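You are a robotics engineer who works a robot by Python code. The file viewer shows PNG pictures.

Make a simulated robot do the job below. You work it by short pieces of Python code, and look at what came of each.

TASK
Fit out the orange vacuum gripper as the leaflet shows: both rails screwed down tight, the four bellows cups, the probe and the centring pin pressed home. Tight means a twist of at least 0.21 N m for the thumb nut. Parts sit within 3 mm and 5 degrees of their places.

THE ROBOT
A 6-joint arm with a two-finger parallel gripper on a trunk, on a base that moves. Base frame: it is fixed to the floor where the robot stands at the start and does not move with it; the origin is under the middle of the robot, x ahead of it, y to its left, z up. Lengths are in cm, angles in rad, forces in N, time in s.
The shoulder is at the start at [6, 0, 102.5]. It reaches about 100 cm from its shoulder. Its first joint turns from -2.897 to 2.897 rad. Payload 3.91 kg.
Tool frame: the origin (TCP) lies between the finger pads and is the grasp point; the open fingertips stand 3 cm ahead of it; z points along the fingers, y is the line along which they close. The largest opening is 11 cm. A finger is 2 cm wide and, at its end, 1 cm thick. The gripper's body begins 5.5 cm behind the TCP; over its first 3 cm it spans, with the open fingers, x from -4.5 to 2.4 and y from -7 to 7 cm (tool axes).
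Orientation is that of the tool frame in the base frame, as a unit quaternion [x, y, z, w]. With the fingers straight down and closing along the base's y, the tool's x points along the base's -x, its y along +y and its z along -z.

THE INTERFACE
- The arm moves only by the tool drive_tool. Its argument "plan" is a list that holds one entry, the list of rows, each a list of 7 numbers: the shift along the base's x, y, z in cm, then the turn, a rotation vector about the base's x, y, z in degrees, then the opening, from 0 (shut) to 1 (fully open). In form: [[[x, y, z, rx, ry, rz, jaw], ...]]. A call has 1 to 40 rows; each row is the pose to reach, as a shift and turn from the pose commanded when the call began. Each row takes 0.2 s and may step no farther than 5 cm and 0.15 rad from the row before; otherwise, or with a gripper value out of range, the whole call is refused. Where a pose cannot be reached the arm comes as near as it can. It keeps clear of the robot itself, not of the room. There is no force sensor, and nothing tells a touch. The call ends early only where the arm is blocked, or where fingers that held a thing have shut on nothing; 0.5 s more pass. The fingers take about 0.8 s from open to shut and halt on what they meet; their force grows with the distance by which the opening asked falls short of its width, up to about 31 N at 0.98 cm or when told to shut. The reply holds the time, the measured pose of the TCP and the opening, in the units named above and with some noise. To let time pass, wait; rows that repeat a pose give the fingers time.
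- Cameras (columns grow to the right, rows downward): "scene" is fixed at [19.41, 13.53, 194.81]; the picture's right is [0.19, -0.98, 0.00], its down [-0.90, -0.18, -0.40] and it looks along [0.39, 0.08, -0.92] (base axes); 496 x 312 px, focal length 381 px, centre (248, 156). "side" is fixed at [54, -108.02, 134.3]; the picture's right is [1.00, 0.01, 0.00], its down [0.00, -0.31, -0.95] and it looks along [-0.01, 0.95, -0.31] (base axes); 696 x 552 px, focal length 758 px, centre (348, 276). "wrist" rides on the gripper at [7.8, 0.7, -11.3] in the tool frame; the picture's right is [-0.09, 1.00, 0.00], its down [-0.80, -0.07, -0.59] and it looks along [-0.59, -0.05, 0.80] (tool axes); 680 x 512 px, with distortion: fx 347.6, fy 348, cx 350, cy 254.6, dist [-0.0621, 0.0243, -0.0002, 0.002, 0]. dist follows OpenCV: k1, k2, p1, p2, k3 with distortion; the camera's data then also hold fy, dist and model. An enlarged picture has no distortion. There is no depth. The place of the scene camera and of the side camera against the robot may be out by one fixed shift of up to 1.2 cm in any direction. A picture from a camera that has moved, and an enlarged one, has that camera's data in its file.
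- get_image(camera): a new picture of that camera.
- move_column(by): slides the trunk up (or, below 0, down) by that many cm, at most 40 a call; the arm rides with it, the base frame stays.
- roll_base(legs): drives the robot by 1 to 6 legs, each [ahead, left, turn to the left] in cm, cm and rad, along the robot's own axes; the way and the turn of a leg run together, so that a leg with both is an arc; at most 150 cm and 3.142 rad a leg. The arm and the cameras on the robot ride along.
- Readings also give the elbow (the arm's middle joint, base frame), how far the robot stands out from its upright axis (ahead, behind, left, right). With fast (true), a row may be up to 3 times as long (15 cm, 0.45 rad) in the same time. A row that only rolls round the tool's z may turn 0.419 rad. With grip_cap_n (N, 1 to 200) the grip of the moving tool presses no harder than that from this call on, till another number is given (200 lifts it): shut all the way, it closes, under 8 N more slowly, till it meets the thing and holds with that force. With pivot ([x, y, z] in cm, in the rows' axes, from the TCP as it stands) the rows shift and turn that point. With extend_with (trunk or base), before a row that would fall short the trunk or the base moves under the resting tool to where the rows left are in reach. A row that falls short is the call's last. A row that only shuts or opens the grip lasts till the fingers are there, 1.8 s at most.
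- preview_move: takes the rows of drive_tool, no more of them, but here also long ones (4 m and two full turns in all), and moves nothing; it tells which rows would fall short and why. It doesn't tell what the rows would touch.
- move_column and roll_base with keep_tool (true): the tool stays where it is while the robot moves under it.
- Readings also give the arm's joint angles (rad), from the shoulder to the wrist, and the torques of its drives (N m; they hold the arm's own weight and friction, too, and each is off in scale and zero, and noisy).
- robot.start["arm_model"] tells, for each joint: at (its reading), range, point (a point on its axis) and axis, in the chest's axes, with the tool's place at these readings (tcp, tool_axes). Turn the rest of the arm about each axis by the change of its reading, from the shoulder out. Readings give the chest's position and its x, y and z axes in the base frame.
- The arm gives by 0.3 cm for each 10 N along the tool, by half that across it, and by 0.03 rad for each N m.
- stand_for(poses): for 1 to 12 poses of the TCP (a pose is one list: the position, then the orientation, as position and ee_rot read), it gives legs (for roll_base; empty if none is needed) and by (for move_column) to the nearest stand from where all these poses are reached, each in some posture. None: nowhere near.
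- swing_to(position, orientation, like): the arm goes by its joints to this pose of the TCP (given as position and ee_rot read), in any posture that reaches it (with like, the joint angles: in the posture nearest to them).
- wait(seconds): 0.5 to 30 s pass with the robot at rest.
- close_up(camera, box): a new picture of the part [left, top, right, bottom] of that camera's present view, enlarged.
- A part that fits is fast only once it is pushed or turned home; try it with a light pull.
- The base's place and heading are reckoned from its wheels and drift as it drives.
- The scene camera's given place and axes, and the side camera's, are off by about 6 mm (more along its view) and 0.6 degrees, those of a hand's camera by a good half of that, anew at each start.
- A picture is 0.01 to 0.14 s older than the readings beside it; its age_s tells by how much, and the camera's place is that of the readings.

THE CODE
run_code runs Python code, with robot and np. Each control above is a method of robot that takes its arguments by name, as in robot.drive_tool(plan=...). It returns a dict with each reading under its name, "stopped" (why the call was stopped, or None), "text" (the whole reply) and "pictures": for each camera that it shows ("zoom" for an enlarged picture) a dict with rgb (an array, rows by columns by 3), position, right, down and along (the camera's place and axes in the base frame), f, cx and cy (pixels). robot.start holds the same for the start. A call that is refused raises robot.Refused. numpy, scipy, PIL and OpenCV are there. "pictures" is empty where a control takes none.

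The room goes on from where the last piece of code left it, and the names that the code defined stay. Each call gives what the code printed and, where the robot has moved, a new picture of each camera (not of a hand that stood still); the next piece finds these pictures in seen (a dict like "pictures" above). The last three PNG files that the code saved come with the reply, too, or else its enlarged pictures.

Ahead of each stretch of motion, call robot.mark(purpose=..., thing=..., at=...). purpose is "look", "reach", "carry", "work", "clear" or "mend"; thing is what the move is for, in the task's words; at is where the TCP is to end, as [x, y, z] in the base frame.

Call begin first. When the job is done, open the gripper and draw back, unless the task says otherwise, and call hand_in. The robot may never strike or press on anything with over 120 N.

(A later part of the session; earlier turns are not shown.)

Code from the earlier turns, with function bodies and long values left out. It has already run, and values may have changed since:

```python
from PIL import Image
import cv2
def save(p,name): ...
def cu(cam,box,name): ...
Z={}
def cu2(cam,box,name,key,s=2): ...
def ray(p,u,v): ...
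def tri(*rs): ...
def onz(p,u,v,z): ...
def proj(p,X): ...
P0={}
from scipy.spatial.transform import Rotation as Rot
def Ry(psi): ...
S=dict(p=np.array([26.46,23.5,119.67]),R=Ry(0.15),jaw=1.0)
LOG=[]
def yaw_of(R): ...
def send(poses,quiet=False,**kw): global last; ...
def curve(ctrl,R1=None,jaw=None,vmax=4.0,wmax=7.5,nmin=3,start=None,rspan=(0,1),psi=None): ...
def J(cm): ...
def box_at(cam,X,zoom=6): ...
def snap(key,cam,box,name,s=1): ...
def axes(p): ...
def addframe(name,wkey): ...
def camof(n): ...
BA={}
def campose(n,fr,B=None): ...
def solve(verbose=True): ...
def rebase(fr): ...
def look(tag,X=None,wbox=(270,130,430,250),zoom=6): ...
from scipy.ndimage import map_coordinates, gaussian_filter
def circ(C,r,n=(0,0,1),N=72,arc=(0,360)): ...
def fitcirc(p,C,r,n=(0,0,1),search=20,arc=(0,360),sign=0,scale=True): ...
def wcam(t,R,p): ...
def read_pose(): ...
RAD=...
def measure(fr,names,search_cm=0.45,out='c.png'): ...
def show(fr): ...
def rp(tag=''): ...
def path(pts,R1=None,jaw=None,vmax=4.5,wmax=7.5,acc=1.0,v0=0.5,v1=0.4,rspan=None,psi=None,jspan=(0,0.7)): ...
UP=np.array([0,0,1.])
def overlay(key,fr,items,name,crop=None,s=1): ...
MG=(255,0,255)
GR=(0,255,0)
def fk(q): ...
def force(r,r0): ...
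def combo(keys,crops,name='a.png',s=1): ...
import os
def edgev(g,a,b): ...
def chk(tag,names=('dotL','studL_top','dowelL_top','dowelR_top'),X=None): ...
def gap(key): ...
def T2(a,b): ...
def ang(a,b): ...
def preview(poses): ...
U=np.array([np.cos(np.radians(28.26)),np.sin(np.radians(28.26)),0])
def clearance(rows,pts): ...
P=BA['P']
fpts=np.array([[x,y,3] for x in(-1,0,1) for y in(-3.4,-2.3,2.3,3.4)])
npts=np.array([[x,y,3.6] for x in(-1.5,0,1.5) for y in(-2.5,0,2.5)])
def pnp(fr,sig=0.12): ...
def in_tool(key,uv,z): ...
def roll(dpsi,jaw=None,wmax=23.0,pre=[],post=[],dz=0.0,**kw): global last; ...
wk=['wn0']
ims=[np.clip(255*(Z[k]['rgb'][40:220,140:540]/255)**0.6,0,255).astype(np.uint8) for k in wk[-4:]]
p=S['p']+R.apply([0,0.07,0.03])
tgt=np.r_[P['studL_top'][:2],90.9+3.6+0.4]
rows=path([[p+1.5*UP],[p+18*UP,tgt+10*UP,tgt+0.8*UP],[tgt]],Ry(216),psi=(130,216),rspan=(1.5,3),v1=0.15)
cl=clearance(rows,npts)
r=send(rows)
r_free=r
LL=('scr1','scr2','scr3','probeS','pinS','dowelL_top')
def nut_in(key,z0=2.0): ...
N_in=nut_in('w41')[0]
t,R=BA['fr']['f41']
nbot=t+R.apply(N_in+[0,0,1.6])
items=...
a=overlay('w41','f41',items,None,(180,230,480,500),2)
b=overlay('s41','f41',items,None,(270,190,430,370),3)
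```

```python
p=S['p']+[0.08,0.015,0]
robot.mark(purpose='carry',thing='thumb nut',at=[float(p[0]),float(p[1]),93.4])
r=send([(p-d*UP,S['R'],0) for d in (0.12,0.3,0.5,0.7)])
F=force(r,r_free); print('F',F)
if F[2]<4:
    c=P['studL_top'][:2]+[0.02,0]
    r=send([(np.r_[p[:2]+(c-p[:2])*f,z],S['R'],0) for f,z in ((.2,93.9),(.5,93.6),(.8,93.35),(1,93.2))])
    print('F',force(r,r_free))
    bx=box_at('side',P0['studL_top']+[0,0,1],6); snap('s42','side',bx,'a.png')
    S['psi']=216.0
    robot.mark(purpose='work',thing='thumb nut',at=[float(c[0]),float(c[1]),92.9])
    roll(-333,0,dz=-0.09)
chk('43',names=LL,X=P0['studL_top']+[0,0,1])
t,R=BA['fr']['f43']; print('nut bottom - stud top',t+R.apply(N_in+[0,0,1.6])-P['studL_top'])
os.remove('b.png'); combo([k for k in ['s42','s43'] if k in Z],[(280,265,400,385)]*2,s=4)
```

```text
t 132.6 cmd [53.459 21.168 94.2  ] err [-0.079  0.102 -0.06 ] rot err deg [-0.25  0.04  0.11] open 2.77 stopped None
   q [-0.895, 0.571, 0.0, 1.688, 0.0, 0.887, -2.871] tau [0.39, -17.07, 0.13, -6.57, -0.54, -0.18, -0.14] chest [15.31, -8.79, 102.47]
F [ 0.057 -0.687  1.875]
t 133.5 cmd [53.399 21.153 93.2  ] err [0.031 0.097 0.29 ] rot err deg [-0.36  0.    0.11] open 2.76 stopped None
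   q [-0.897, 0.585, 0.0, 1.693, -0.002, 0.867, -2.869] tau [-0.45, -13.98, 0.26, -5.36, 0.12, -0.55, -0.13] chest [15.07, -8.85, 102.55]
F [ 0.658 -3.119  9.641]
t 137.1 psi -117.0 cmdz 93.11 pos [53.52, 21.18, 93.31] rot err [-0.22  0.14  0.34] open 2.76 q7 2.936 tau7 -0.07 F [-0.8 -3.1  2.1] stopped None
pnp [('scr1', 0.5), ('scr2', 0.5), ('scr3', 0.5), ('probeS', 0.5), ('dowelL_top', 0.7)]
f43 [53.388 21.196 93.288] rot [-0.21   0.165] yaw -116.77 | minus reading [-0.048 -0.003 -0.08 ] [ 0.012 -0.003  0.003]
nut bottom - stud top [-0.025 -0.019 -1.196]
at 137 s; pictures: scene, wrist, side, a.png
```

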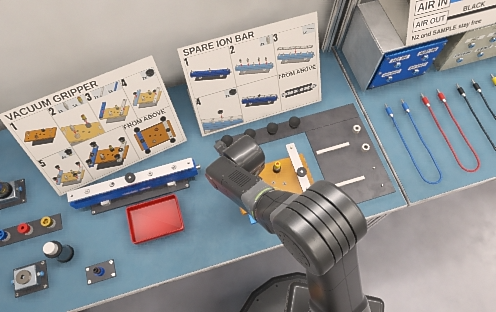

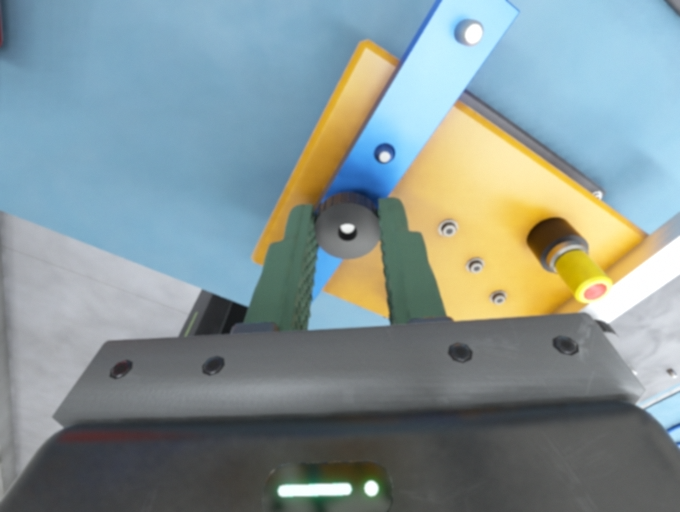

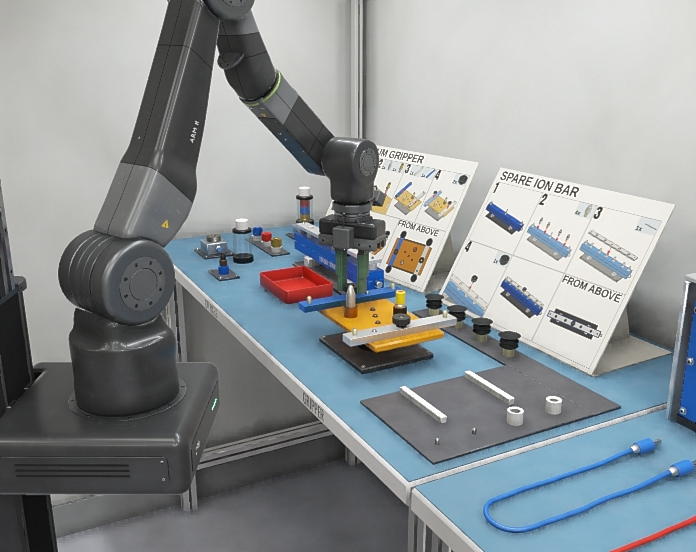

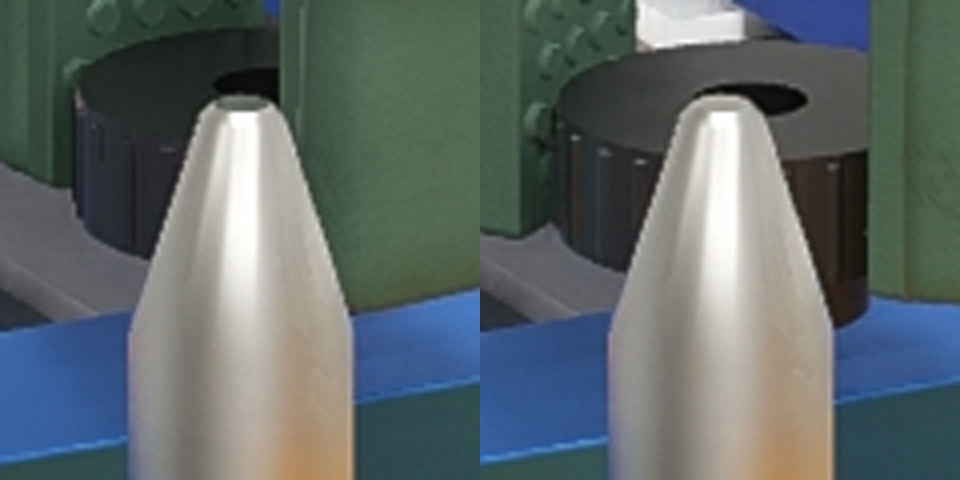

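```python
keys=['s43']
for i in range(3):
    roll(333,J(4.0),pre=[J(4.0)],post=[0],dz=0.1 if i==0 else 0)
    r=roll(-333,0,dz=-0.116)
    k='s44_%d'%i; snap(k,'side',bx,'a.png'); keys.append(k)
    if r['joint torques'][6]>0.1: break
combo(keys,[(290,265,400,385)]*4,s=2)
```

```text
t 141.8 psi 216.0 cmdz 93.21 pos [53.63, 21.37, 93.1] rot err [-0.22 -0.07  0.36] open 2.73 q7 -2.876 tau7 -0.09 F [-0.6  2.7  0.2] stopped None
t 145.4 psi -117.0 cmdz 93.09 pos [53.45, 21.29, 93.08] rot err [ 0.02  0.41 -0.17] open 2.73 q7 2.936 tau7 -0.06 F [-2.5  0.2 -3.8] stopped None
t 150.8 psi 216.0 cmdz 93.09 pos [53.29, 21.21, 93.05] rot err [-0.33 -0.11 -0.25] open 2.75 q7 -2.864 tau7 -0.01 F [ 2.3 -2.7 -0.5] stopped None
t 154.4 psi -117.0 cmdz 92.98 pos [53.46, 21.13, 93.06] rot err [ 0.04  0.16 -0.23] open 2.75 q7 2.943 tau7 -0.04 F [ 2.  -2.6 -4. ] stopped None
t 159.3 psi 216.0 cmdz 92.98 pos [53.5, 21.28, 93.08] rot err [-0.18  0.18  0.25] open 2.72 q7 -2.878 tau7 0.0 F [ 1.1 -1.3  0.8] stopped None
t 163.1 psi -117.0 cmdz 92.86 pos [53.54, 21.26, 92.88] rot err [ 0.    0.   -0.23] open 2.7 q7 2.943 tau7 -0.01 F [0.4 0.  0. ] stopped None
at 163 s; pictures: scene, wrist, side, a.png
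```

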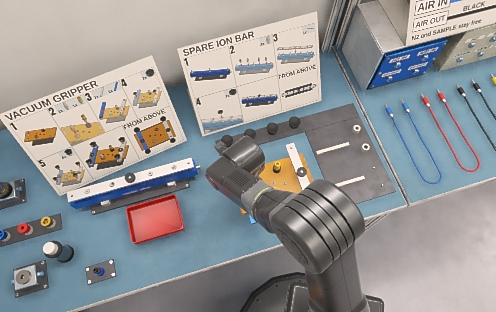

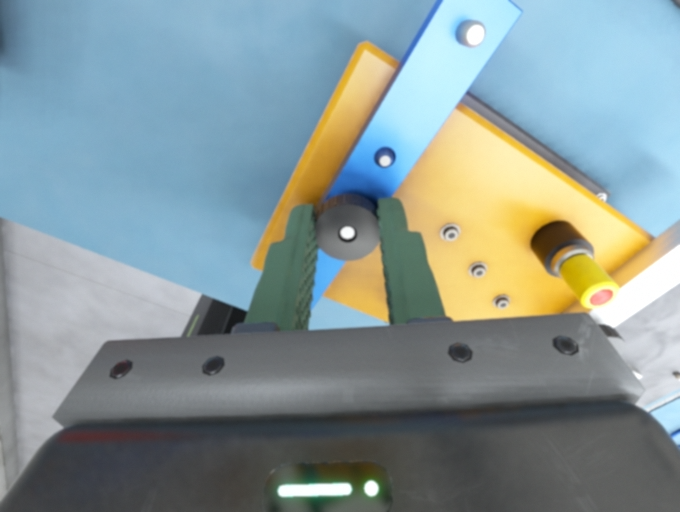

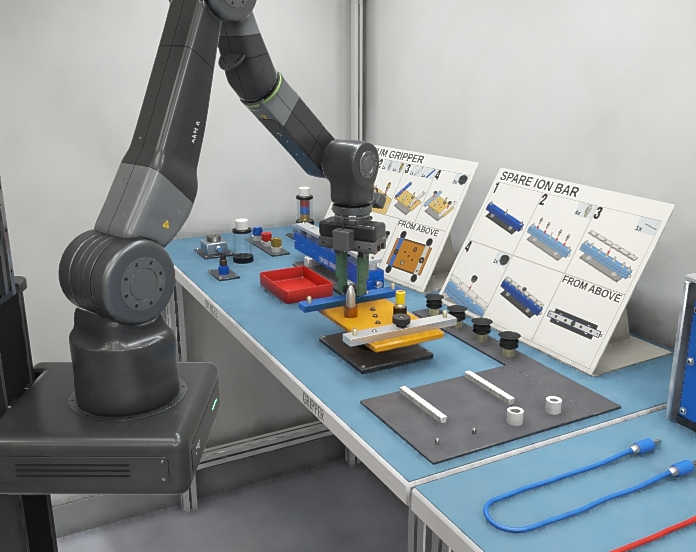

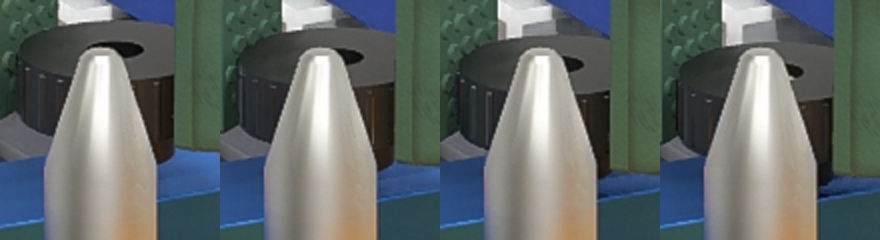

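```python
roll(270,J(4.0),pre=[J(4.0)],post=[0],dz=0.05)
snap('wm0','wrist',[300,180,396,276],'b.png'); wk=['wm0']
r=roll(-115,0,dz=-0.04,wmax=18)
n=0
while r['joint torques'][6]<0.25 and n<4:
    snap('wm%d'%len(wk),'wrist',[300,180,396,276],'b.png'); wk.append('wm%d'%len(wk))
    r=roll(-20,0,wmax=8); n+=1
snap('wm%d'%len(wk),'wrist',[300,180,396,276],'b.png'); wk.append('wm%d'%len(wk))
ims=[np.clip(255*(Z[k]['rgb'][40:220,140:540]/255)**0.6,0,255).astype(np.uint8) for k in wk]
Image.fromarray(np.vstack(ims)).save('a.png')
```

```text
t 167.4 psi 153.0 cmdz 92.91 pos [53.5, 21.22, 92.86] rot err [-0.03 -0.11  0.07] open 2.7 q7 -1.768 tau7 -0.08 F [-0.3 -2.4 -0.7] stopped None
t 169.4 psi 38.0 cmdz 92.87 pos [53.53, 21.23, 92.83] rot err [-0.15  0.07  0.28] open 2.7 q7 0.23 tau7 0.1 F [-1.1 -2.7 -2.8] stopped None
t 170.4 psi 18.0 cmdz 92.87 pos [53.47, 21.25, 92.85] rot err [-0.13  0.1   0.76] open 2.75 q7 0.569 tau7 0.29 F [ 2.1 -0.8 -1. ] stopped None
at 170 s; pictures: scene, wrist, side, b.png, a.png
```

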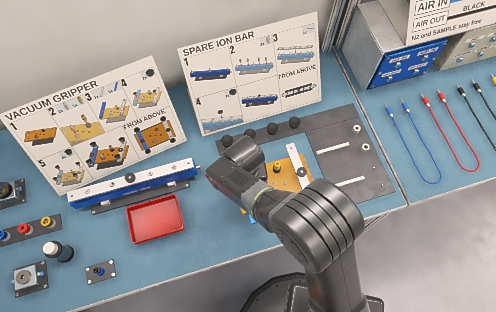

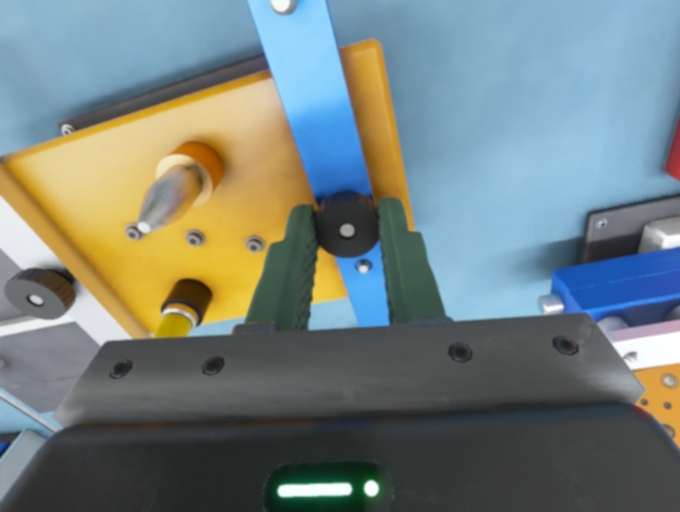

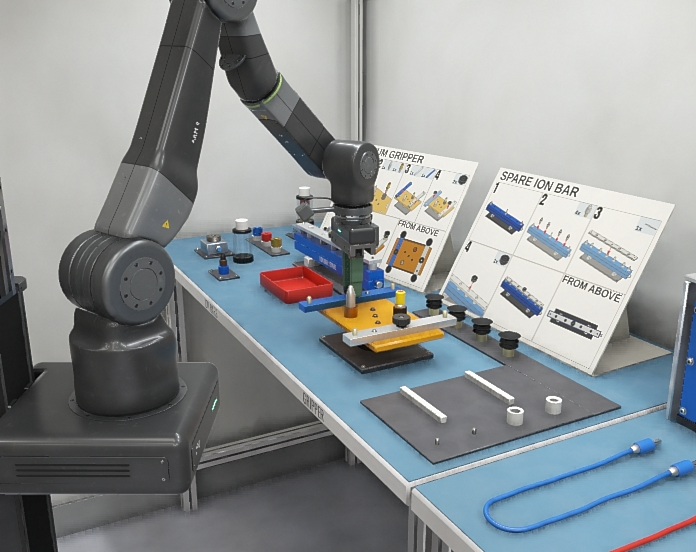

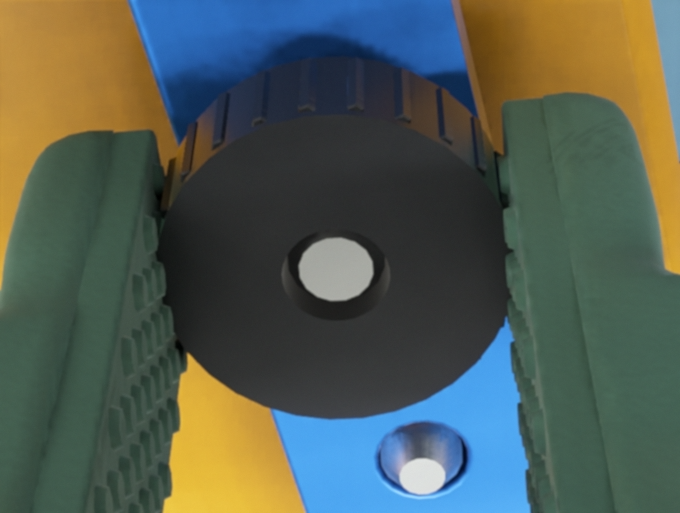

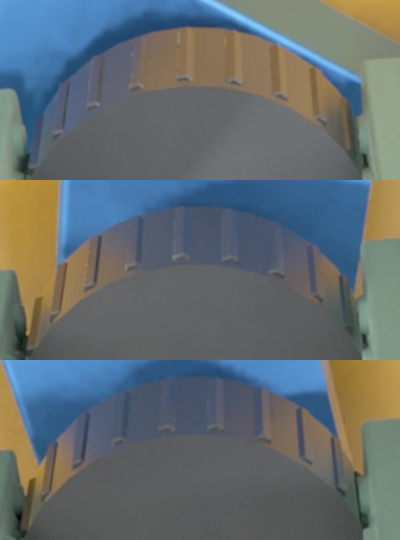

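```python
qs=campose('sd_cups',None); qc=campose('sc_cups',None)
for i in range(4):
    X=P['cup%d'%i]; a=fitcirc(qs,X,1.8,search=4); b=fitcirc(qc,X,1.8,search=4); Y,e=tri(ray(qs,*a[0]),ray(qc,*b[0])); print(i,X,Y,e,a[1]*1.8,b[1]*1.8); RAD['cup%d'%i]=1.8*b[1]
p=S['p'].copy()
robot.mark(purpose='clear',thing='thumb nut',at=(p+2*UP).tolist())
r=send([(p,S['R'],J(4.8))],quiet=True)
tgt=np.r_[P['cup0'][:2],87.1]
rows=path([[p+1.8*UP],[p+7*UP,tgt+11*UP,tgt+2.8*UP],[tgt]],Ry(0),J(5.6),rspan=(1.0,3.0),v1=0.2)
cl=clearance(rows,fpts); print(len(rows),cl)
robot.mark(purpose='reach',thing='bellows cup',at=tgt.tolist())
r=send(rows)
chk('45',names=('cup0','cup1','cup2'),X=P0['cup0']+[0,0,-1])
t,R=BA['fr']['f45']; print('cup in tool',R.inv().apply(P['cup0']-t))
snap('w45','wrist',[250,150,450,300],'b.png');
```

```text
0 [69.279 30.317 86.075] [69.28  30.319 86.049] [0.002, 0.002] 1.8947648970032234 1.900497768125113
1 [72.835 23.699 86.075] [72.837 23.702 86.057] [0.002, 0.002] 1.8977050251884955 1.9020039698360256
2 [76.407 17.089 86.075] [76.402 17.09  86.06 ] [0.001, 0.001] 1.8959652131509626 1.8997829982832368
3 [79.979 10.481 86.074] [79.965 10.478 86.063] [0.001, 0.001] 1.8958251535721957 1.9008972554936534
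12 [1.9, 2.5, 3.7, 5.2, 6.1, 6.8, 5.0, 2.9, 1.0, 0.5, 0.5, 0.5]
t 173.9 cmd [69.279 30.317 87.1  ] err [ 0.131  0.233 -0.03 ] rot err deg [ 0.   -0.11  0.23] open 5.51 stopped None
   q [-0.785, 0.99, 0.0, 1.114, -0.003, 1.037, 0.787] tau [0.38, -27.3, 0.13, -7.36, -0.78, -0.06, -0.08] chest [15.33, -8.73, 102.51]
pnp [('cup0', 0.5), ('cup1', 0.7)]
f45 [69.336 30.42  87.132] rot [-0.118 -0.217] yaw 0.18 | minus reading [-0.039  0.049  0.02 ] [ 0.005  0.003 -0.013]
cup in tool [ 0.062 -0.101  1.057]
at 174 s; pictures: scene, wrist, side, a.png, b.png
```

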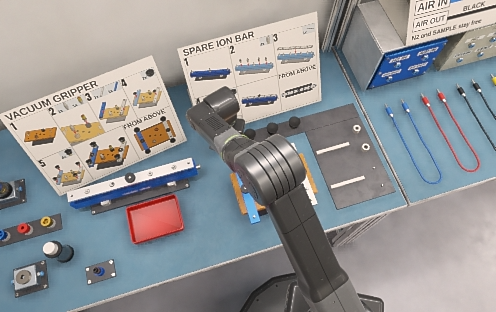

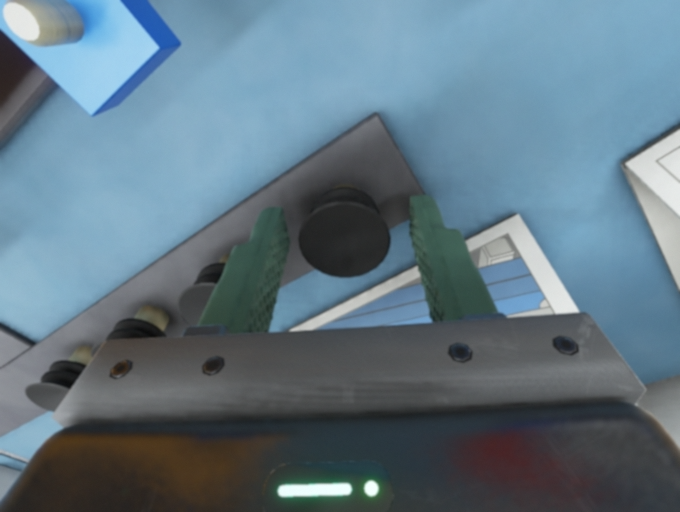

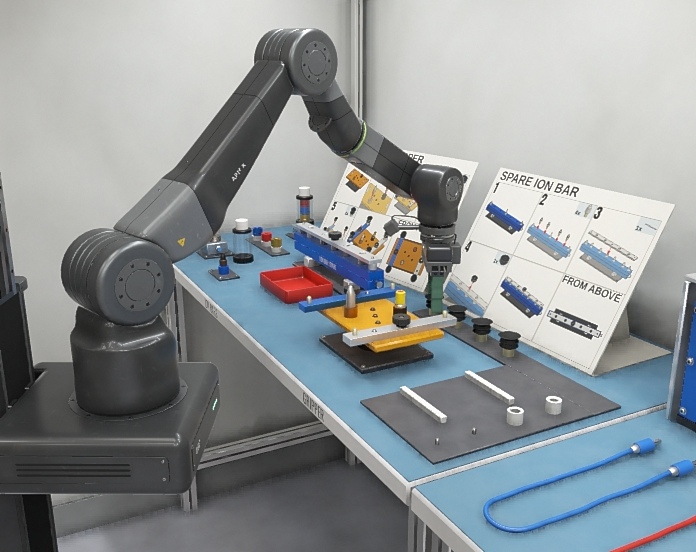

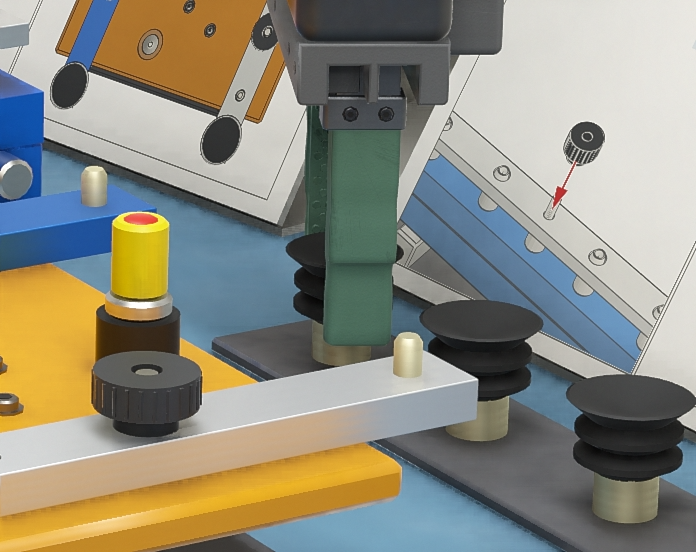

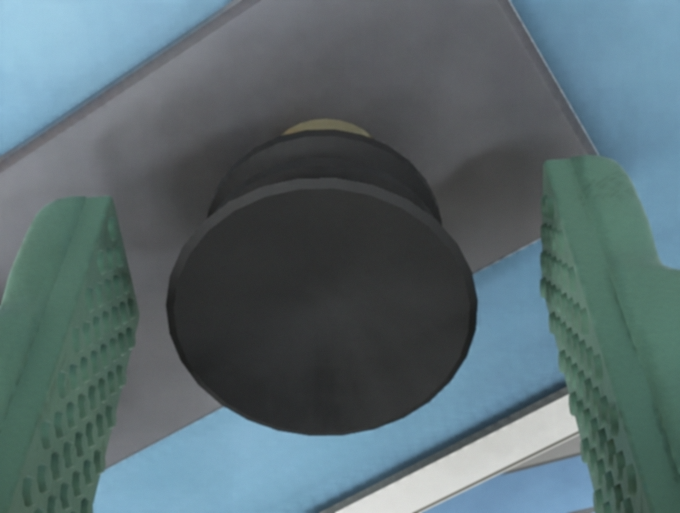

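```python
def fixed_circle(cam,X,r,zoom=8,search=8,key=None):
    key=key or 'tmp_'+cam
    q0=campose('sd_plate' if cam=='side' else 'sc_plate',None); raw=dict(robot.start['pictures'][cam]); raw.update({k:q0[k] for k in('position','right','down','along')})
    u,v=proj(raw,X); H,W=raw['rgb'].shape[:2]; w=round(W/zoom);h=round(H/zoom); l=int(u-w/2);tp=int(v-h/2)
    Z[key]=dict(robot.close_up(camera=cam,box=[l,tp,l+w,tp+h])['pictures']['zoom']); q=campose(key,None)
    c,s,e,Vv=fitcirc(q,X,r,search=search,scale=False)
    im=q['rgb'].copy(); x,y=int(c[0]),int(c[1]); im=cv2.resize(im[y-35:y+35,x-35:x+35],None,fx=3,fy=3,interpolation=cv2.INTER_CUBIC)
    for a in Vv[::3]: cv2.circle(im,(int((a[0]-x+35)*3),int((a[1]-y+35)*3)),1,MG,-1)
    return ray(q,*c),im
tiles=[]; SP={}
for k in ['spLf','spLn','spRn','spRf']:
    (o,d),im=fixed_circle('side',P0[k],.285); tiles.append(im); X=o+d*(P0[k][1]-o[1])/d[1]; print(k,P0[k],'side',X); SP[k]=[(o,d)]
    if k in('spLn','spLf'):
        rr,im=fixed_circle('scene',P0[k],.285); tiles.append(im); print('  scene',tri(rr,(o,d)))
Image.fromarray(np.hstack(tiles)).save('c.png')
p=S['p']+[-0.04,-0.06,0]
robot.mark(purpose='reach',thing='bellows cup',at=p.tolist())
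r=send([(p,S['R'],J(4.6)),(p,S['R'],0.0)])
chk('46',names=('spLf','cup1','cup2'),X=P0['cup0']+[0,0,-1])
snap('w46','wrist',[250,150,450,300],'b.png');
```

```text
spLf [60.866 25.177 90.44 ] side [60.907 25.177 90.474]
  scene (array([60.941, 25.492, 90.38 ]), [0.02, 0.02])
spLn [45.892 17.128 90.44 ] side [45.883 17.128 90.481]
  scene (array([45.873, 17.179, 90.462]), [0.007, 0.007])
spRn [53.949  2.151 90.44 ] side [53.94   2.151 90.481]
spRf [68.923 10.2   90.44 ] side [68.942 10.2   90.489]
t 175.6 cmd [69.239 30.257 87.1  ] err [ 0.151  0.043 -0.13 ] rot err deg [-0.34  0.    0.23] open 3.59 stopped None
   q [-0.785, 0.99, 0.0, 1.115, -0.002, 1.04, 0.787] tau [0.92, -27.18, 0.13, -7.18, -0.76, -0.02, -0.11] chest [15.32, -8.73, 102.51]
pnp [('spLf', 0.2), ('cup1', 1.6)]
f46 [69.228 30.35  87.138] rot [-0.417  0.034] yaw 0.19 | minus reading [-0.149  0.21   0.046] [0.008 0.011 0.017]
at 176 s; pictures: scene, wrist, side, c.png, a.png, b.png
```

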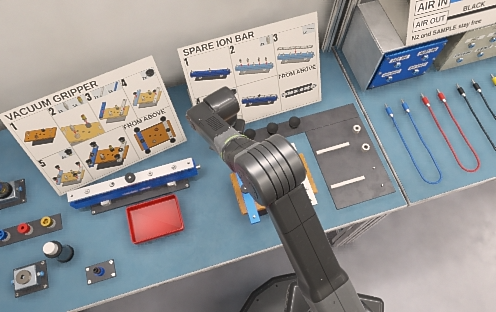

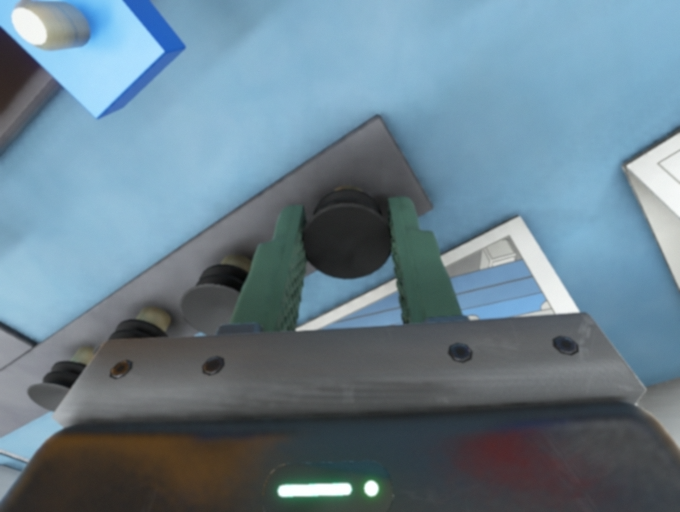

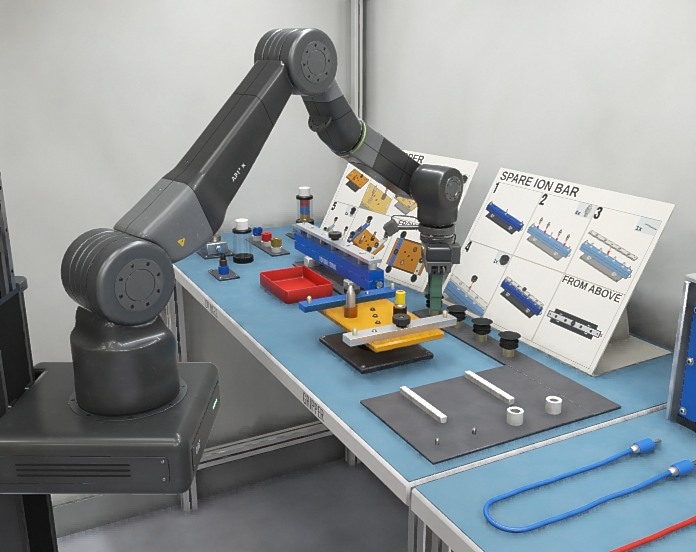

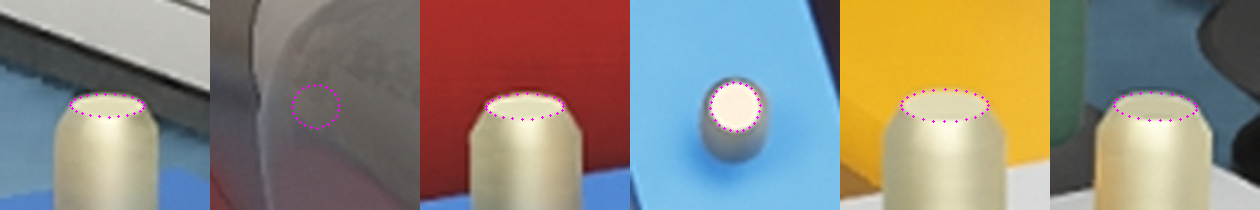

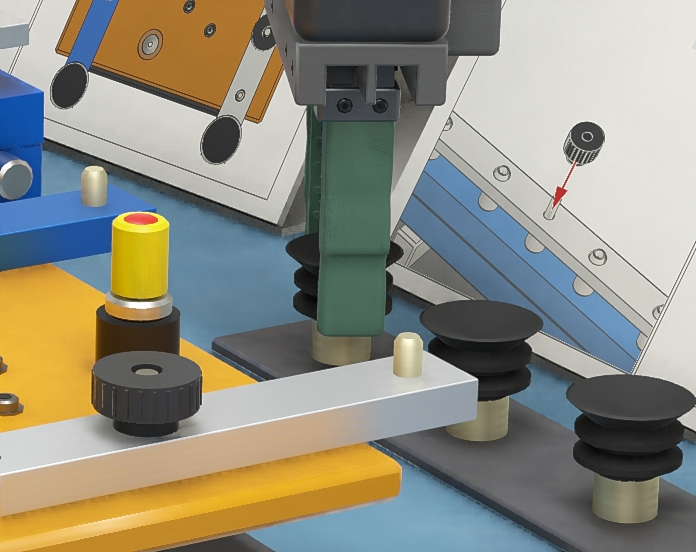

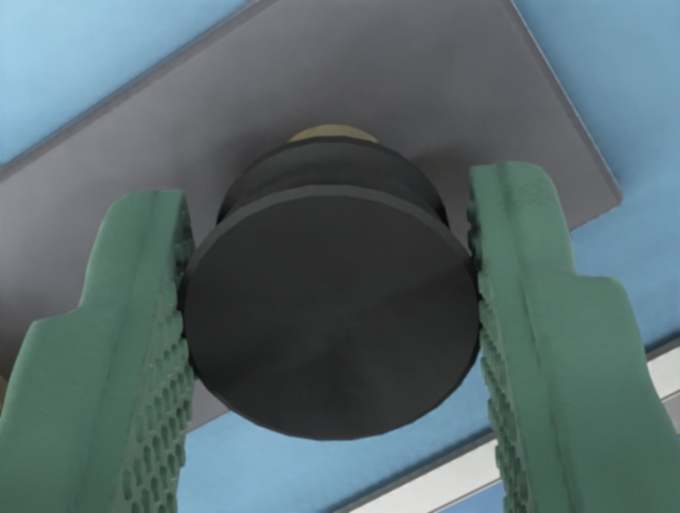

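```python
P['spLf']=np.array([60.905,25.16,90.47]);P['spLn']=np.array([45.877,17.175,90.47]);P['spRf']=np.array([68.942,10.2,90.47]);P['spRn']=np.array([53.94,2.17,90.47])
OBS=[(P['bushBr'],1.2,93.8),(P['bushBk'],1.2,92.9),(P['studR_top'],1.5,90.95),(P['studL_top'],1.5,90.95)]+[(P[c]+U*s,1.6,89.35) for s in np.linspace(-8.7,8.7,12) for c in('studR_top','studL_top')]+[(P[k],.42,90.47) for k in SP]
cpts=np.array([[x,y,4.67] for x in(-.9,0,.9) for y in(-.9,0,.9)]+[[x,y,3] for x in(-1.5,1.5) for y in(-2.8,2.8)])
def carry_cup(sp,h0=13,h1=5):
    global r_free
    p=S['p'].copy(); tgt=np.r_[P[sp][:2],95.6]
    rows=path([[p+1.5*UP],[p+h0*UP,tgt+h1*UP,tgt+0.6*UP],[tgt]],v1=0.15,vmax=4.0)
    cl=clearance(rows,cpts); print(len(rows),cl); assert min(cl[:-4])>1.5
    robot.mark(purpose='carry',thing='bellows cup',at=[float(tgt[0]),float(tgt[1]),94.0])
    r_free=send(rows)
def cup_view(tag,sp,names):
    chk(tag,names=names,X=P[sp]+[0.4,-0.3,0.6])
    snap('w'+tag,'wrist',[250,140,450,290],'b.png'); os.remove('b.png')
    fr='f'+tag; t,R=BA['fr'][fr]; qw=campose('w'+tag,fr); qs=campose('s'+tag,None)
    L0=t+R.apply([0,0,1.07])
    cw=fitcirc(qw,L0,1.9,search=14); Lw=onz(qw,*cw[0],L0[2])
    print('lip',Lw,'in tool',R.inv().apply(Lw-t),'r',cw[1]*1.9)
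    B=Lw+R.apply(cup_ax)*3.6
    print('base - spigot',B-P[sp],'actual-cmd',t-S['p'])
    items=[(Lw,1.9,GR),(B,.95,GR),(P[sp],.285,MG),(P[sp]-1.1*UP,.42,MG)]
    a=overlay('w'+tag,fr,items,None,(230,80,430,260),3); b=overlay('s'+tag,fr,items,None,(260,150,440,330),3)
    Image.fromarray(np.clip(255*(np.hstack([a,b])/255)**0.7,0,255).astype(np.uint8)).save('a.png')
    return B,t
t,R=BA['fr']['f46']; cup_ax=R.inv().apply([0,0,-1])
carry_cup('spLf')
B,t=cup_view('47','spLf',('scr1','scr2','scr3','dowelL_top','probeS','studL_top','cup1'))
```

```text
10 [5.4, 5.4, 5.0, 5.0, 4.8, 3.9, 3.1, 1.8, 0.9, 0.5]
t 177.9 cmd [60.905 25.16  95.6  ] err [0.185 0.19  0.08 ] rot err deg [-0.34  0.    0.23] open 3.59 stopped None
   q [-0.831, 0.693, 0.0, 1.412, -0.003, 1.04, 0.831] tau [-0.23, -20.81, 0.15, -7.68, -0.73, -0.06, -0.03] chest [15.29, -8.76, 102.51]
pnp [('scr1', 0.5), ('scr2', 0.5), ('scr3', 0.3), ('dowelL_top', 0.3), ('probeS', 0.4), ('studL_top', 0.9), ('cup1', 0.6)]
f47 [60.981 25.301 95.556] rot [-0.299  0.107] yaw 0.23 | minus reading [ 0.041  0.03  -0.002] [ 0.013 -0.008 -0.016]
lip [61.01  25.291 94.486] in tool [-0.031 -0.004  1.07 ] r 1.8953473245898875
base - spigot [0.1   0.138 0.416] actual-cmd [ 0.076  0.141 -0.044]
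at 178 s; pictures: scene, wrist, side, a.png
```

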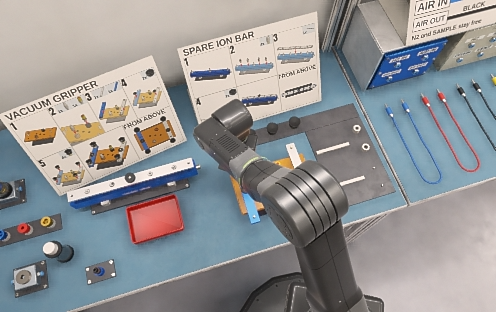

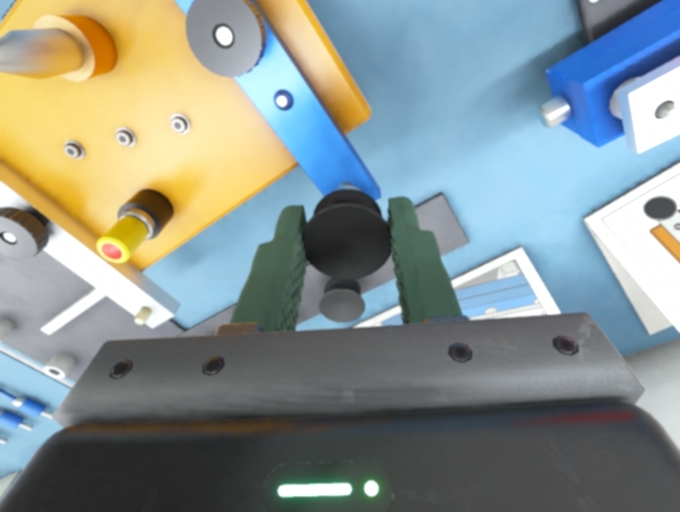

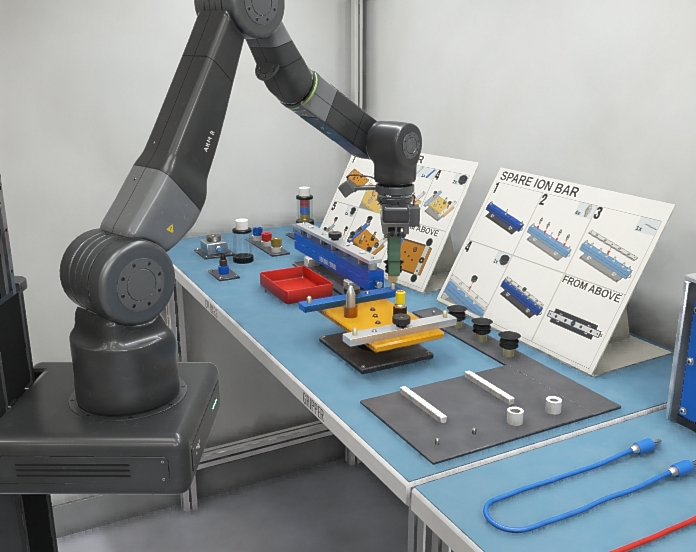

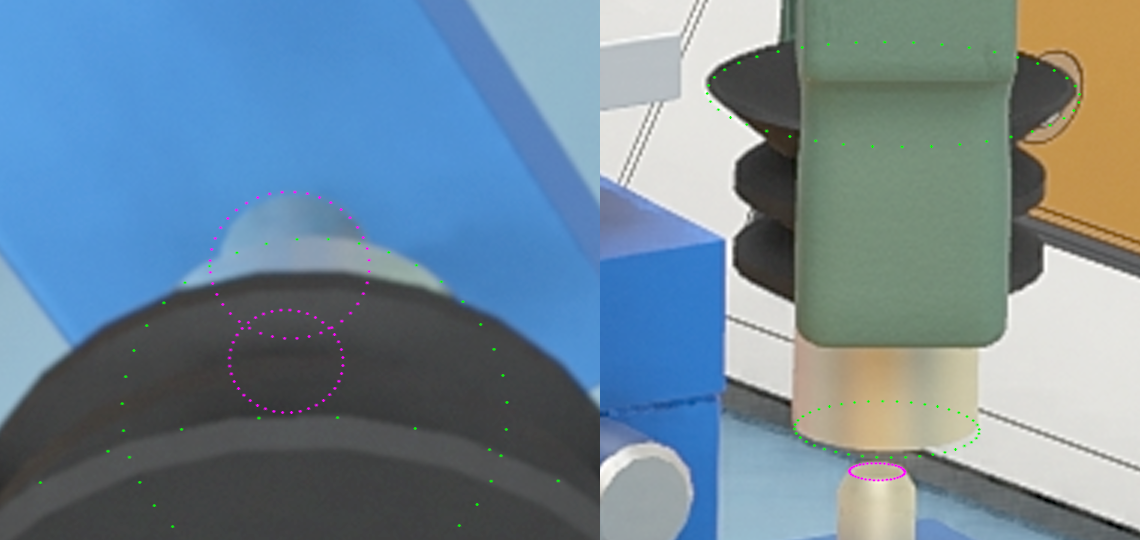

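```python
def seat_cup(sp,corr,zpress=93.35):
    p=S['p']+[corr[0],corr[1],0]
    robot.mark(purpose='work',thing='bellows cup',at=[float(p[0]),float(p[1]),93.95])
    r=send([(p-d*UP,S['R'],0) for d in (0.12,0.32,0.58,0.85)])
    F=force(r,r_free); print('F',F)
    if F[2]>4.5: return False
    r=send([(np.r_[p[:2],z],S['R'],0) for z in (94.45,94.15,93.85,93.55,zpress)])
    print('F',force(r,r_free)); return True
seat_cup('spLf',(-0.05,-0.055))
NL=('scr1','scr2','scr3','dowelL_top','probeS','studL_top')
B,t=cup_view('48','spLf',NL)
combo(['w48','s48'],[(170,80,500,450),(250,100,450,470)])
```

```text
t 179.0 cmd [60.855 25.105 94.75 ] err [ 0.135  0.195 -0.06 ] rot err deg [-0.23 -0.11  0.23] open 3.59 stopped None
   q [-0.833, 0.702, 0.0, 1.426, -0.005, 1.016, 0.834] tau [-0.55, -20.77, 0.09, -6.39, -0.5, 0.27, -0.04] chest [15.3, -8.76, 102.52]
F [2.054 1.042 0.411]
t 180.3 cmd [60.855 25.105 93.35 ] err [0.135 0.015 0.67 ] rot err deg [-0.23  0.    0.23] open 3.59 stopped None
   q [-0.831, 0.716, 0.0, 1.428, -0.002, 0.998, 0.831] tau [-0.09, -11.78, 0.15, -3.13, 0.06, -0.31, -0.06] chest [15.2, -8.86, 102.59]
F [-1.158 -0.31  17.754]
pnp [('scr1', 0.6), ('scr2', 0.6), ('scr3', 0.4), ('dowelL_top', 0.3), ('probeS', 0.5), ('studL_top', 0.6)]
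f48 [60.89  25.188 93.993] rot [-0.171 -0.116] yaw 0.21 | minus reading [-0.097  0.061  0.024] [ 0.004  0.004 -0.026]
lip [60.925 25.182 92.923] in tool [-0.033 -0.004  1.07 ] r 1.8987537666460732
base - spigot [ 0.029  0.037 -1.147] actual-cmd [0.035 0.083 0.643]
at 180 s; pictures: scene, wrist, side, a.png
```

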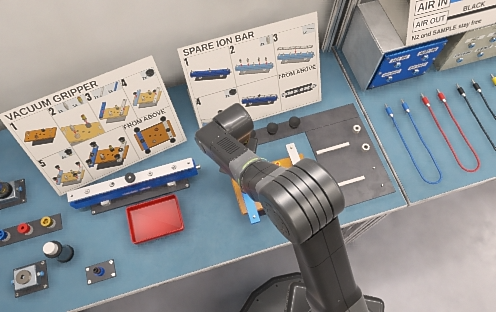

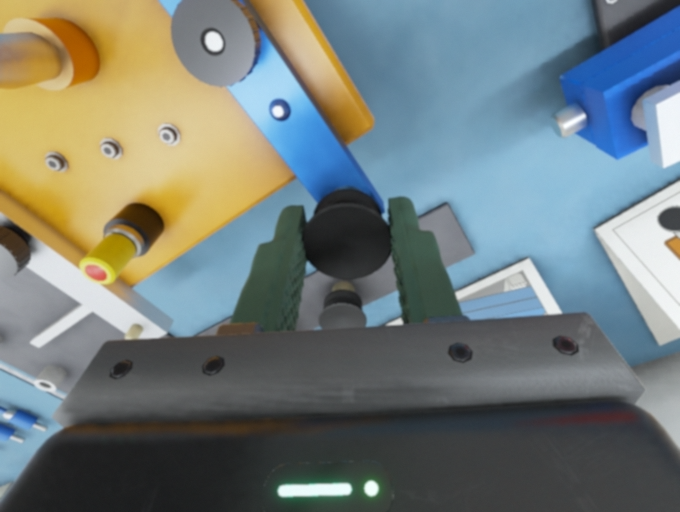

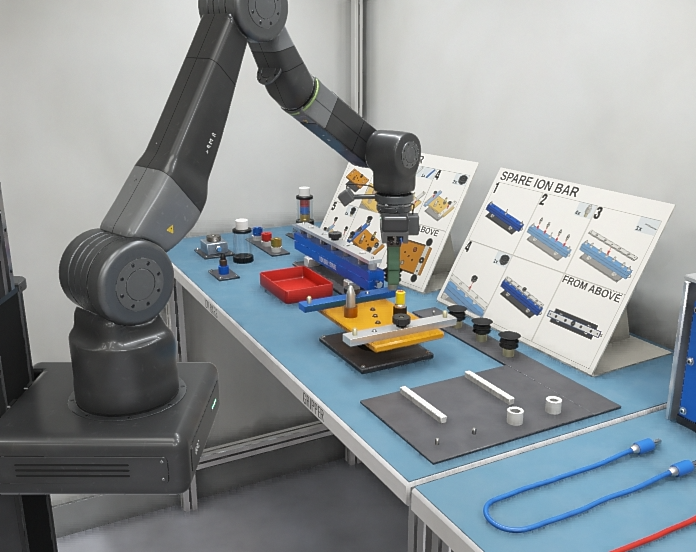

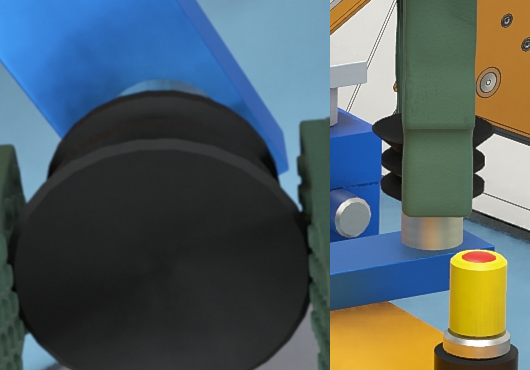

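```python
def foot(key,sp):
    q=campose(key,None); C=np.r_[P[sp][:2],89.36]; X,_=circ(C,.95); Uv=proj(q,X); i=Uv[:,1].argmax(); u,v=Uv[i]
    g=q['rgb'][:,int(u)-6:int(u)+7].astype(float).mean(1); d=np.linalg.norm(np.gradient(gaussian_filter(g,(0.8,0)),axis=0),axis=1); a=int(v)-14; k=a+d[a:a+20].argmax(); k=k+.5+0.5*(d[k-1]-d[k+1])/(d[k-1]-2*d[k]+d[k+1])
    s=abs(proj(q,X[i]+UP)[1]-v); return 89.36+(v-k)/s
def pull_cup(z):
    p=S['p'].copy(); robot.mark(purpose='work',thing='bellows cup',at=[float(p[0]),float(p[1]),float(z)])
    r=send([(np.r_[p[:2],p[2]+(z-p[2])*f],S['R'],0) for f in (0.4,0.75,0.93,1)]); print('F',force(r,r_free))
pull_cup(t[2]+0.13)
B,t=cup_view('49','spLf',NL)
print('foot z',foot('s48','spLf'),foot('s49','spLf'))
combo(['s47','s48','s49'],[(300,270,410,370)]*3,s=3)
```

```text
t 181.4 cmd [60.855 25.105 94.123] err [ 0.145  0.015 -0.103] rot err deg [-0.34  0.    0.23] open 3.59 stopped None
   q [-0.831, 0.712, 0.0, 1.431, -0.002, 0.998, 0.831] tau [1.27, -22.21, 0.17, -7.7, -0.96, 0.26, -0.12] chest [15.44, -8.82, 102.52]
F [-0.091  2.36  -2.695]
pnp [('scr1', 0.6), ('scr2', 0.5), ('scr3', 0.4), ('dowelL_top', 0.2), ('probeS', 0.7), ('studL_top', 0.5)]
f49 [60.897 25.188 93.988] rot [-0.194 -0.024] yaw 0.20 | minus reading [-0.091  0.058  0.012] [ 0.007  0.    -0.022]
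lip [60.93  25.182 92.918] in tool [-0.033 -0.003  1.07 ] r 1.8977702137750319
base - spigot [ 0.029  0.036 -1.152] actual-cmd [ 0.042  0.083 -0.135]
foot z 89.38718668954236 89.39020196915153
at 181 s; pictures: scene, wrist, side, a.png
```

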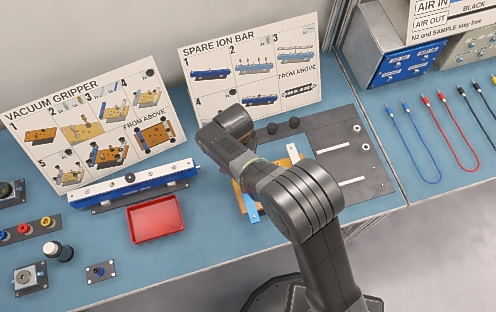

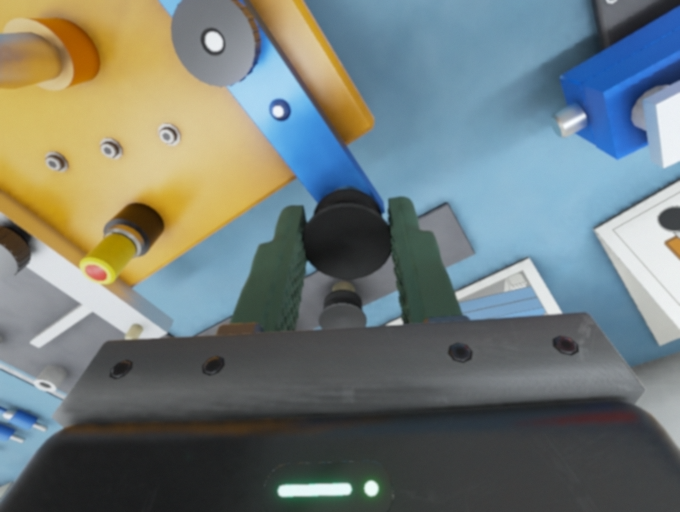

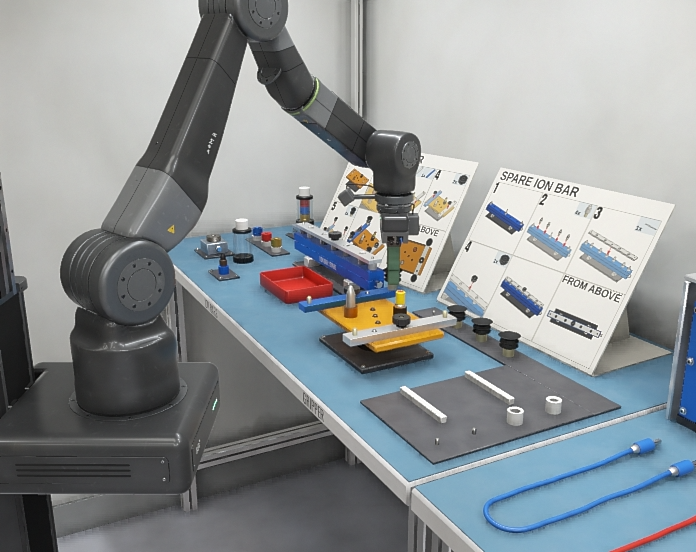

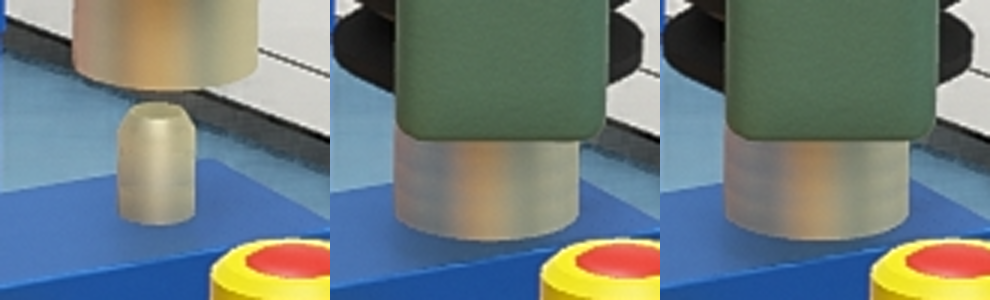

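```python
fpts=np.array([[x,y,3] for x in(-1,0,1) for y in(-3.8,-2.8,2.8,3.8)])
def next_cup(done_sp,cup,h0=6,h1=11):
    OBS.append((P[done_sp],1.9,93.1))
    p=S['p']-0.13*UP
    robot.mark(purpose='clear',thing='bellows cup',at=(p+2.5*UP).tolist())
    send([(p,S['R'],0),(p,S['R'],J(5.5))],quiet=True)
    tgt=np.r_[P[cup][:2],87.1]
    rows=path([[p+2.5*UP],[p+h0*UP,tgt+h1*UP,tgt+2.8*UP],[tgt]],v1=0.2)
    cl=clearance(rows,fpts); print(len(rows),cl); assert min(cl[3:])>1.2
    robot.mark(purpose='reach',thing='bellows cup',at=tgt.tolist())
    return send(rows)
r=next_cup('spLf','cup1',7,12)
chk('50',names=('cup1','cup2','cup3'),X=P0['cup1']+[0,0,-1])
t,R=BA['fr']['f50']; print('cup in tool',R.inv().apply(P['cup1']-t))
snap('w50','wrist',[250,150,450,300],'b.png'); os.remove('b.png')
combo(['w50','s50'],[(60,80,620,450),(0,100,450,470)])
```

```text
11 [0.8, 1.1, 2.6, 3.8, 5.9, 7.9, 8.3, 8.4, 8.4, 8.4, 8.4]
t 184.8 cmd [72.835 23.699 87.1  ] err [0.055 0.091 0.07 ] rot err deg [-0.23  0.23  0.23] open 5.52 stopped None
   q [-0.668, 0.97, 0.0, 1.154, -0.002, 1.021, 0.668] tau [0.48, -26.73, 0.05, -7.64, -0.74, -0.08, -0.08] chest [15.46, -8.84, 102.53]
pnp [('cup1', 0.6), ('cup2', 0.9)]
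f50 [72.783 23.76  87.148] rot [-0.22   0.101] yaw 0.18 | minus reading [0.031 0.03  0.01 ] [-0.006 -0.003  0.013]
cup in tool [-0.054 -0.057  1.073]
at 185 s; pictures: scene, wrist, side, a.png
```

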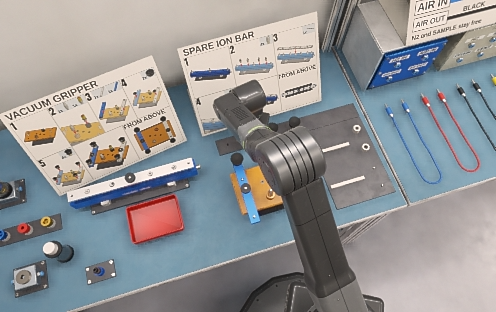

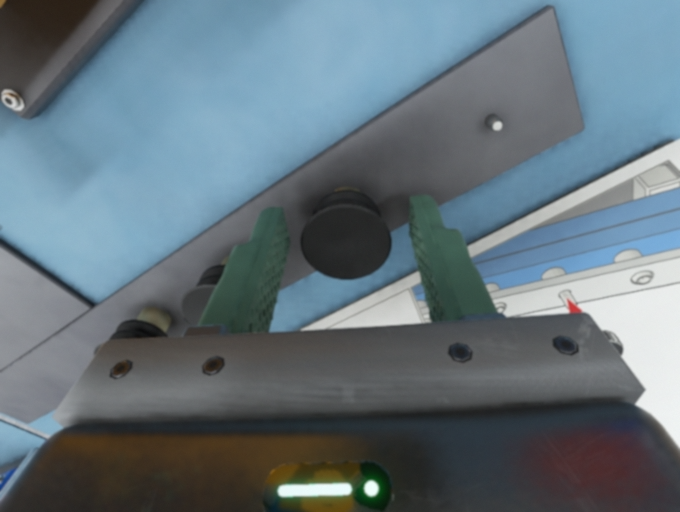

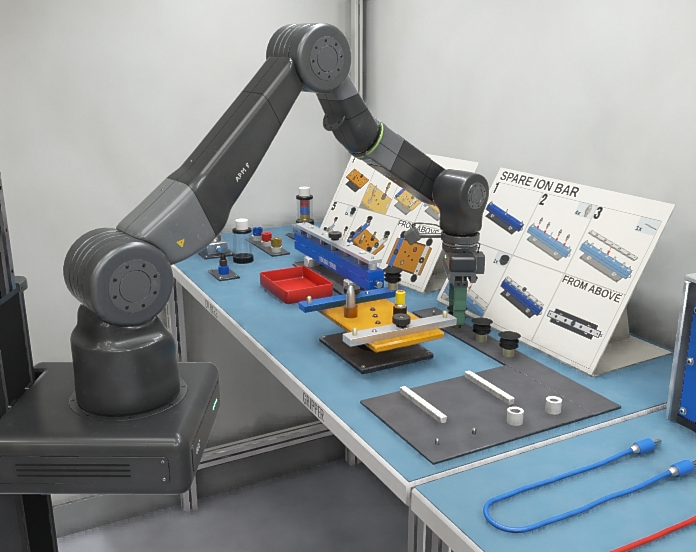

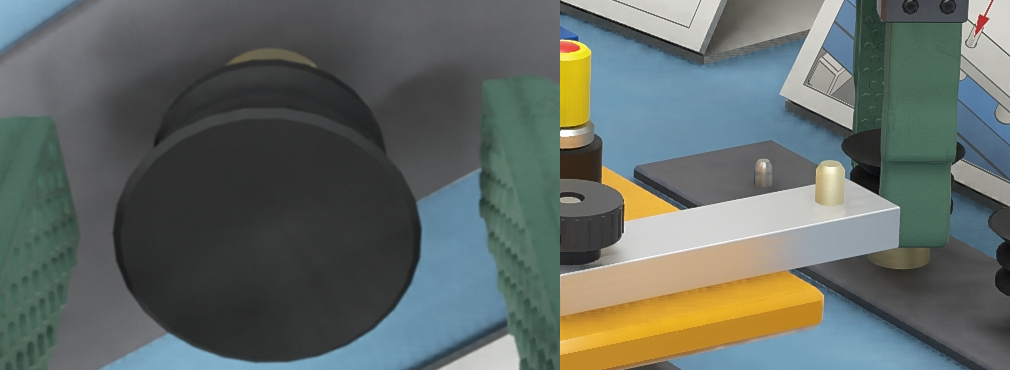

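```python
def grip_cup(corr=(0,0)):
    global cup_ax
    p=S['p']+[corr[0],corr[1],0]
    robot.mark(purpose='reach',thing='bellows cup',at=p.tolist())
    r=send(([(p,S['R'],J(4.6))] if np.any(corr) else [])+[(p,S['R'],0.0)])
    assert 3.4<r['opening']<3.9
    cup_ax=read_pose()[1].inv().apply([0,0,-1])
grip_cup()
carry_cup('spLn',19,8)
B,t=cup_view('51','spLn',('scr1','scr2','scr3','dowelL_top','pinS','studL_top','spRn'))
```

```text
t 186.1 cmd [72.835 23.699 87.1  ] err [0.085 0.131 0.08 ] rot err deg [-0.11  0.11  0.11] open 3.61 stopped None
   q [-0.667, 0.969, 0.0, 1.154, 0.0, 1.018, 0.667] tau [0.92, -26.65, 0.21, -7.21, -0.69, -0.08, -0.13] chest [15.46, -8.84, 102.53]
15 [8.6, 8.6, 8.0, 6.4, 4.5, 3.3, 4.0, 5.2, 4.4, 3.6, 3.7, 3.2, 1.9, 0.9, 0.5]
t 189.4 cmd [45.877 17.175 95.6  ] err [ 0.153  0.075 -0.03 ] rot err deg [-0.11  0.11  0.11] open 3.61 stopped None
   q [-0.988, 0.398, 0.0, 1.909, 0.0, 0.834, 0.988] tau [0.14, -13.57, 0.16, -6.17, -0.72, -0.07, -0.05] chest [15.34, -8.83, 102.52]
drop studL_top
drop dowelL_top
drop scr2
pnp [('scr1', 0.4), ('spRn', 0.4)]
f51 [45.885 17.188 95.629] rot [-0.06  -0.089] yaw 0.31 | minus reading [-0.086  0.006  0.106] [-0.006 -0.001 -0.   ]
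lip [45.933 17.186 94.559] in tool [-0.047 -0.001  1.07 ] r 1.8866121148451942
base - spigot [0.057 0.008 0.489] actual-cmd [0.008 0.013 0.029]
at 189 s; pictures: scene, wrist, side, a.png
```

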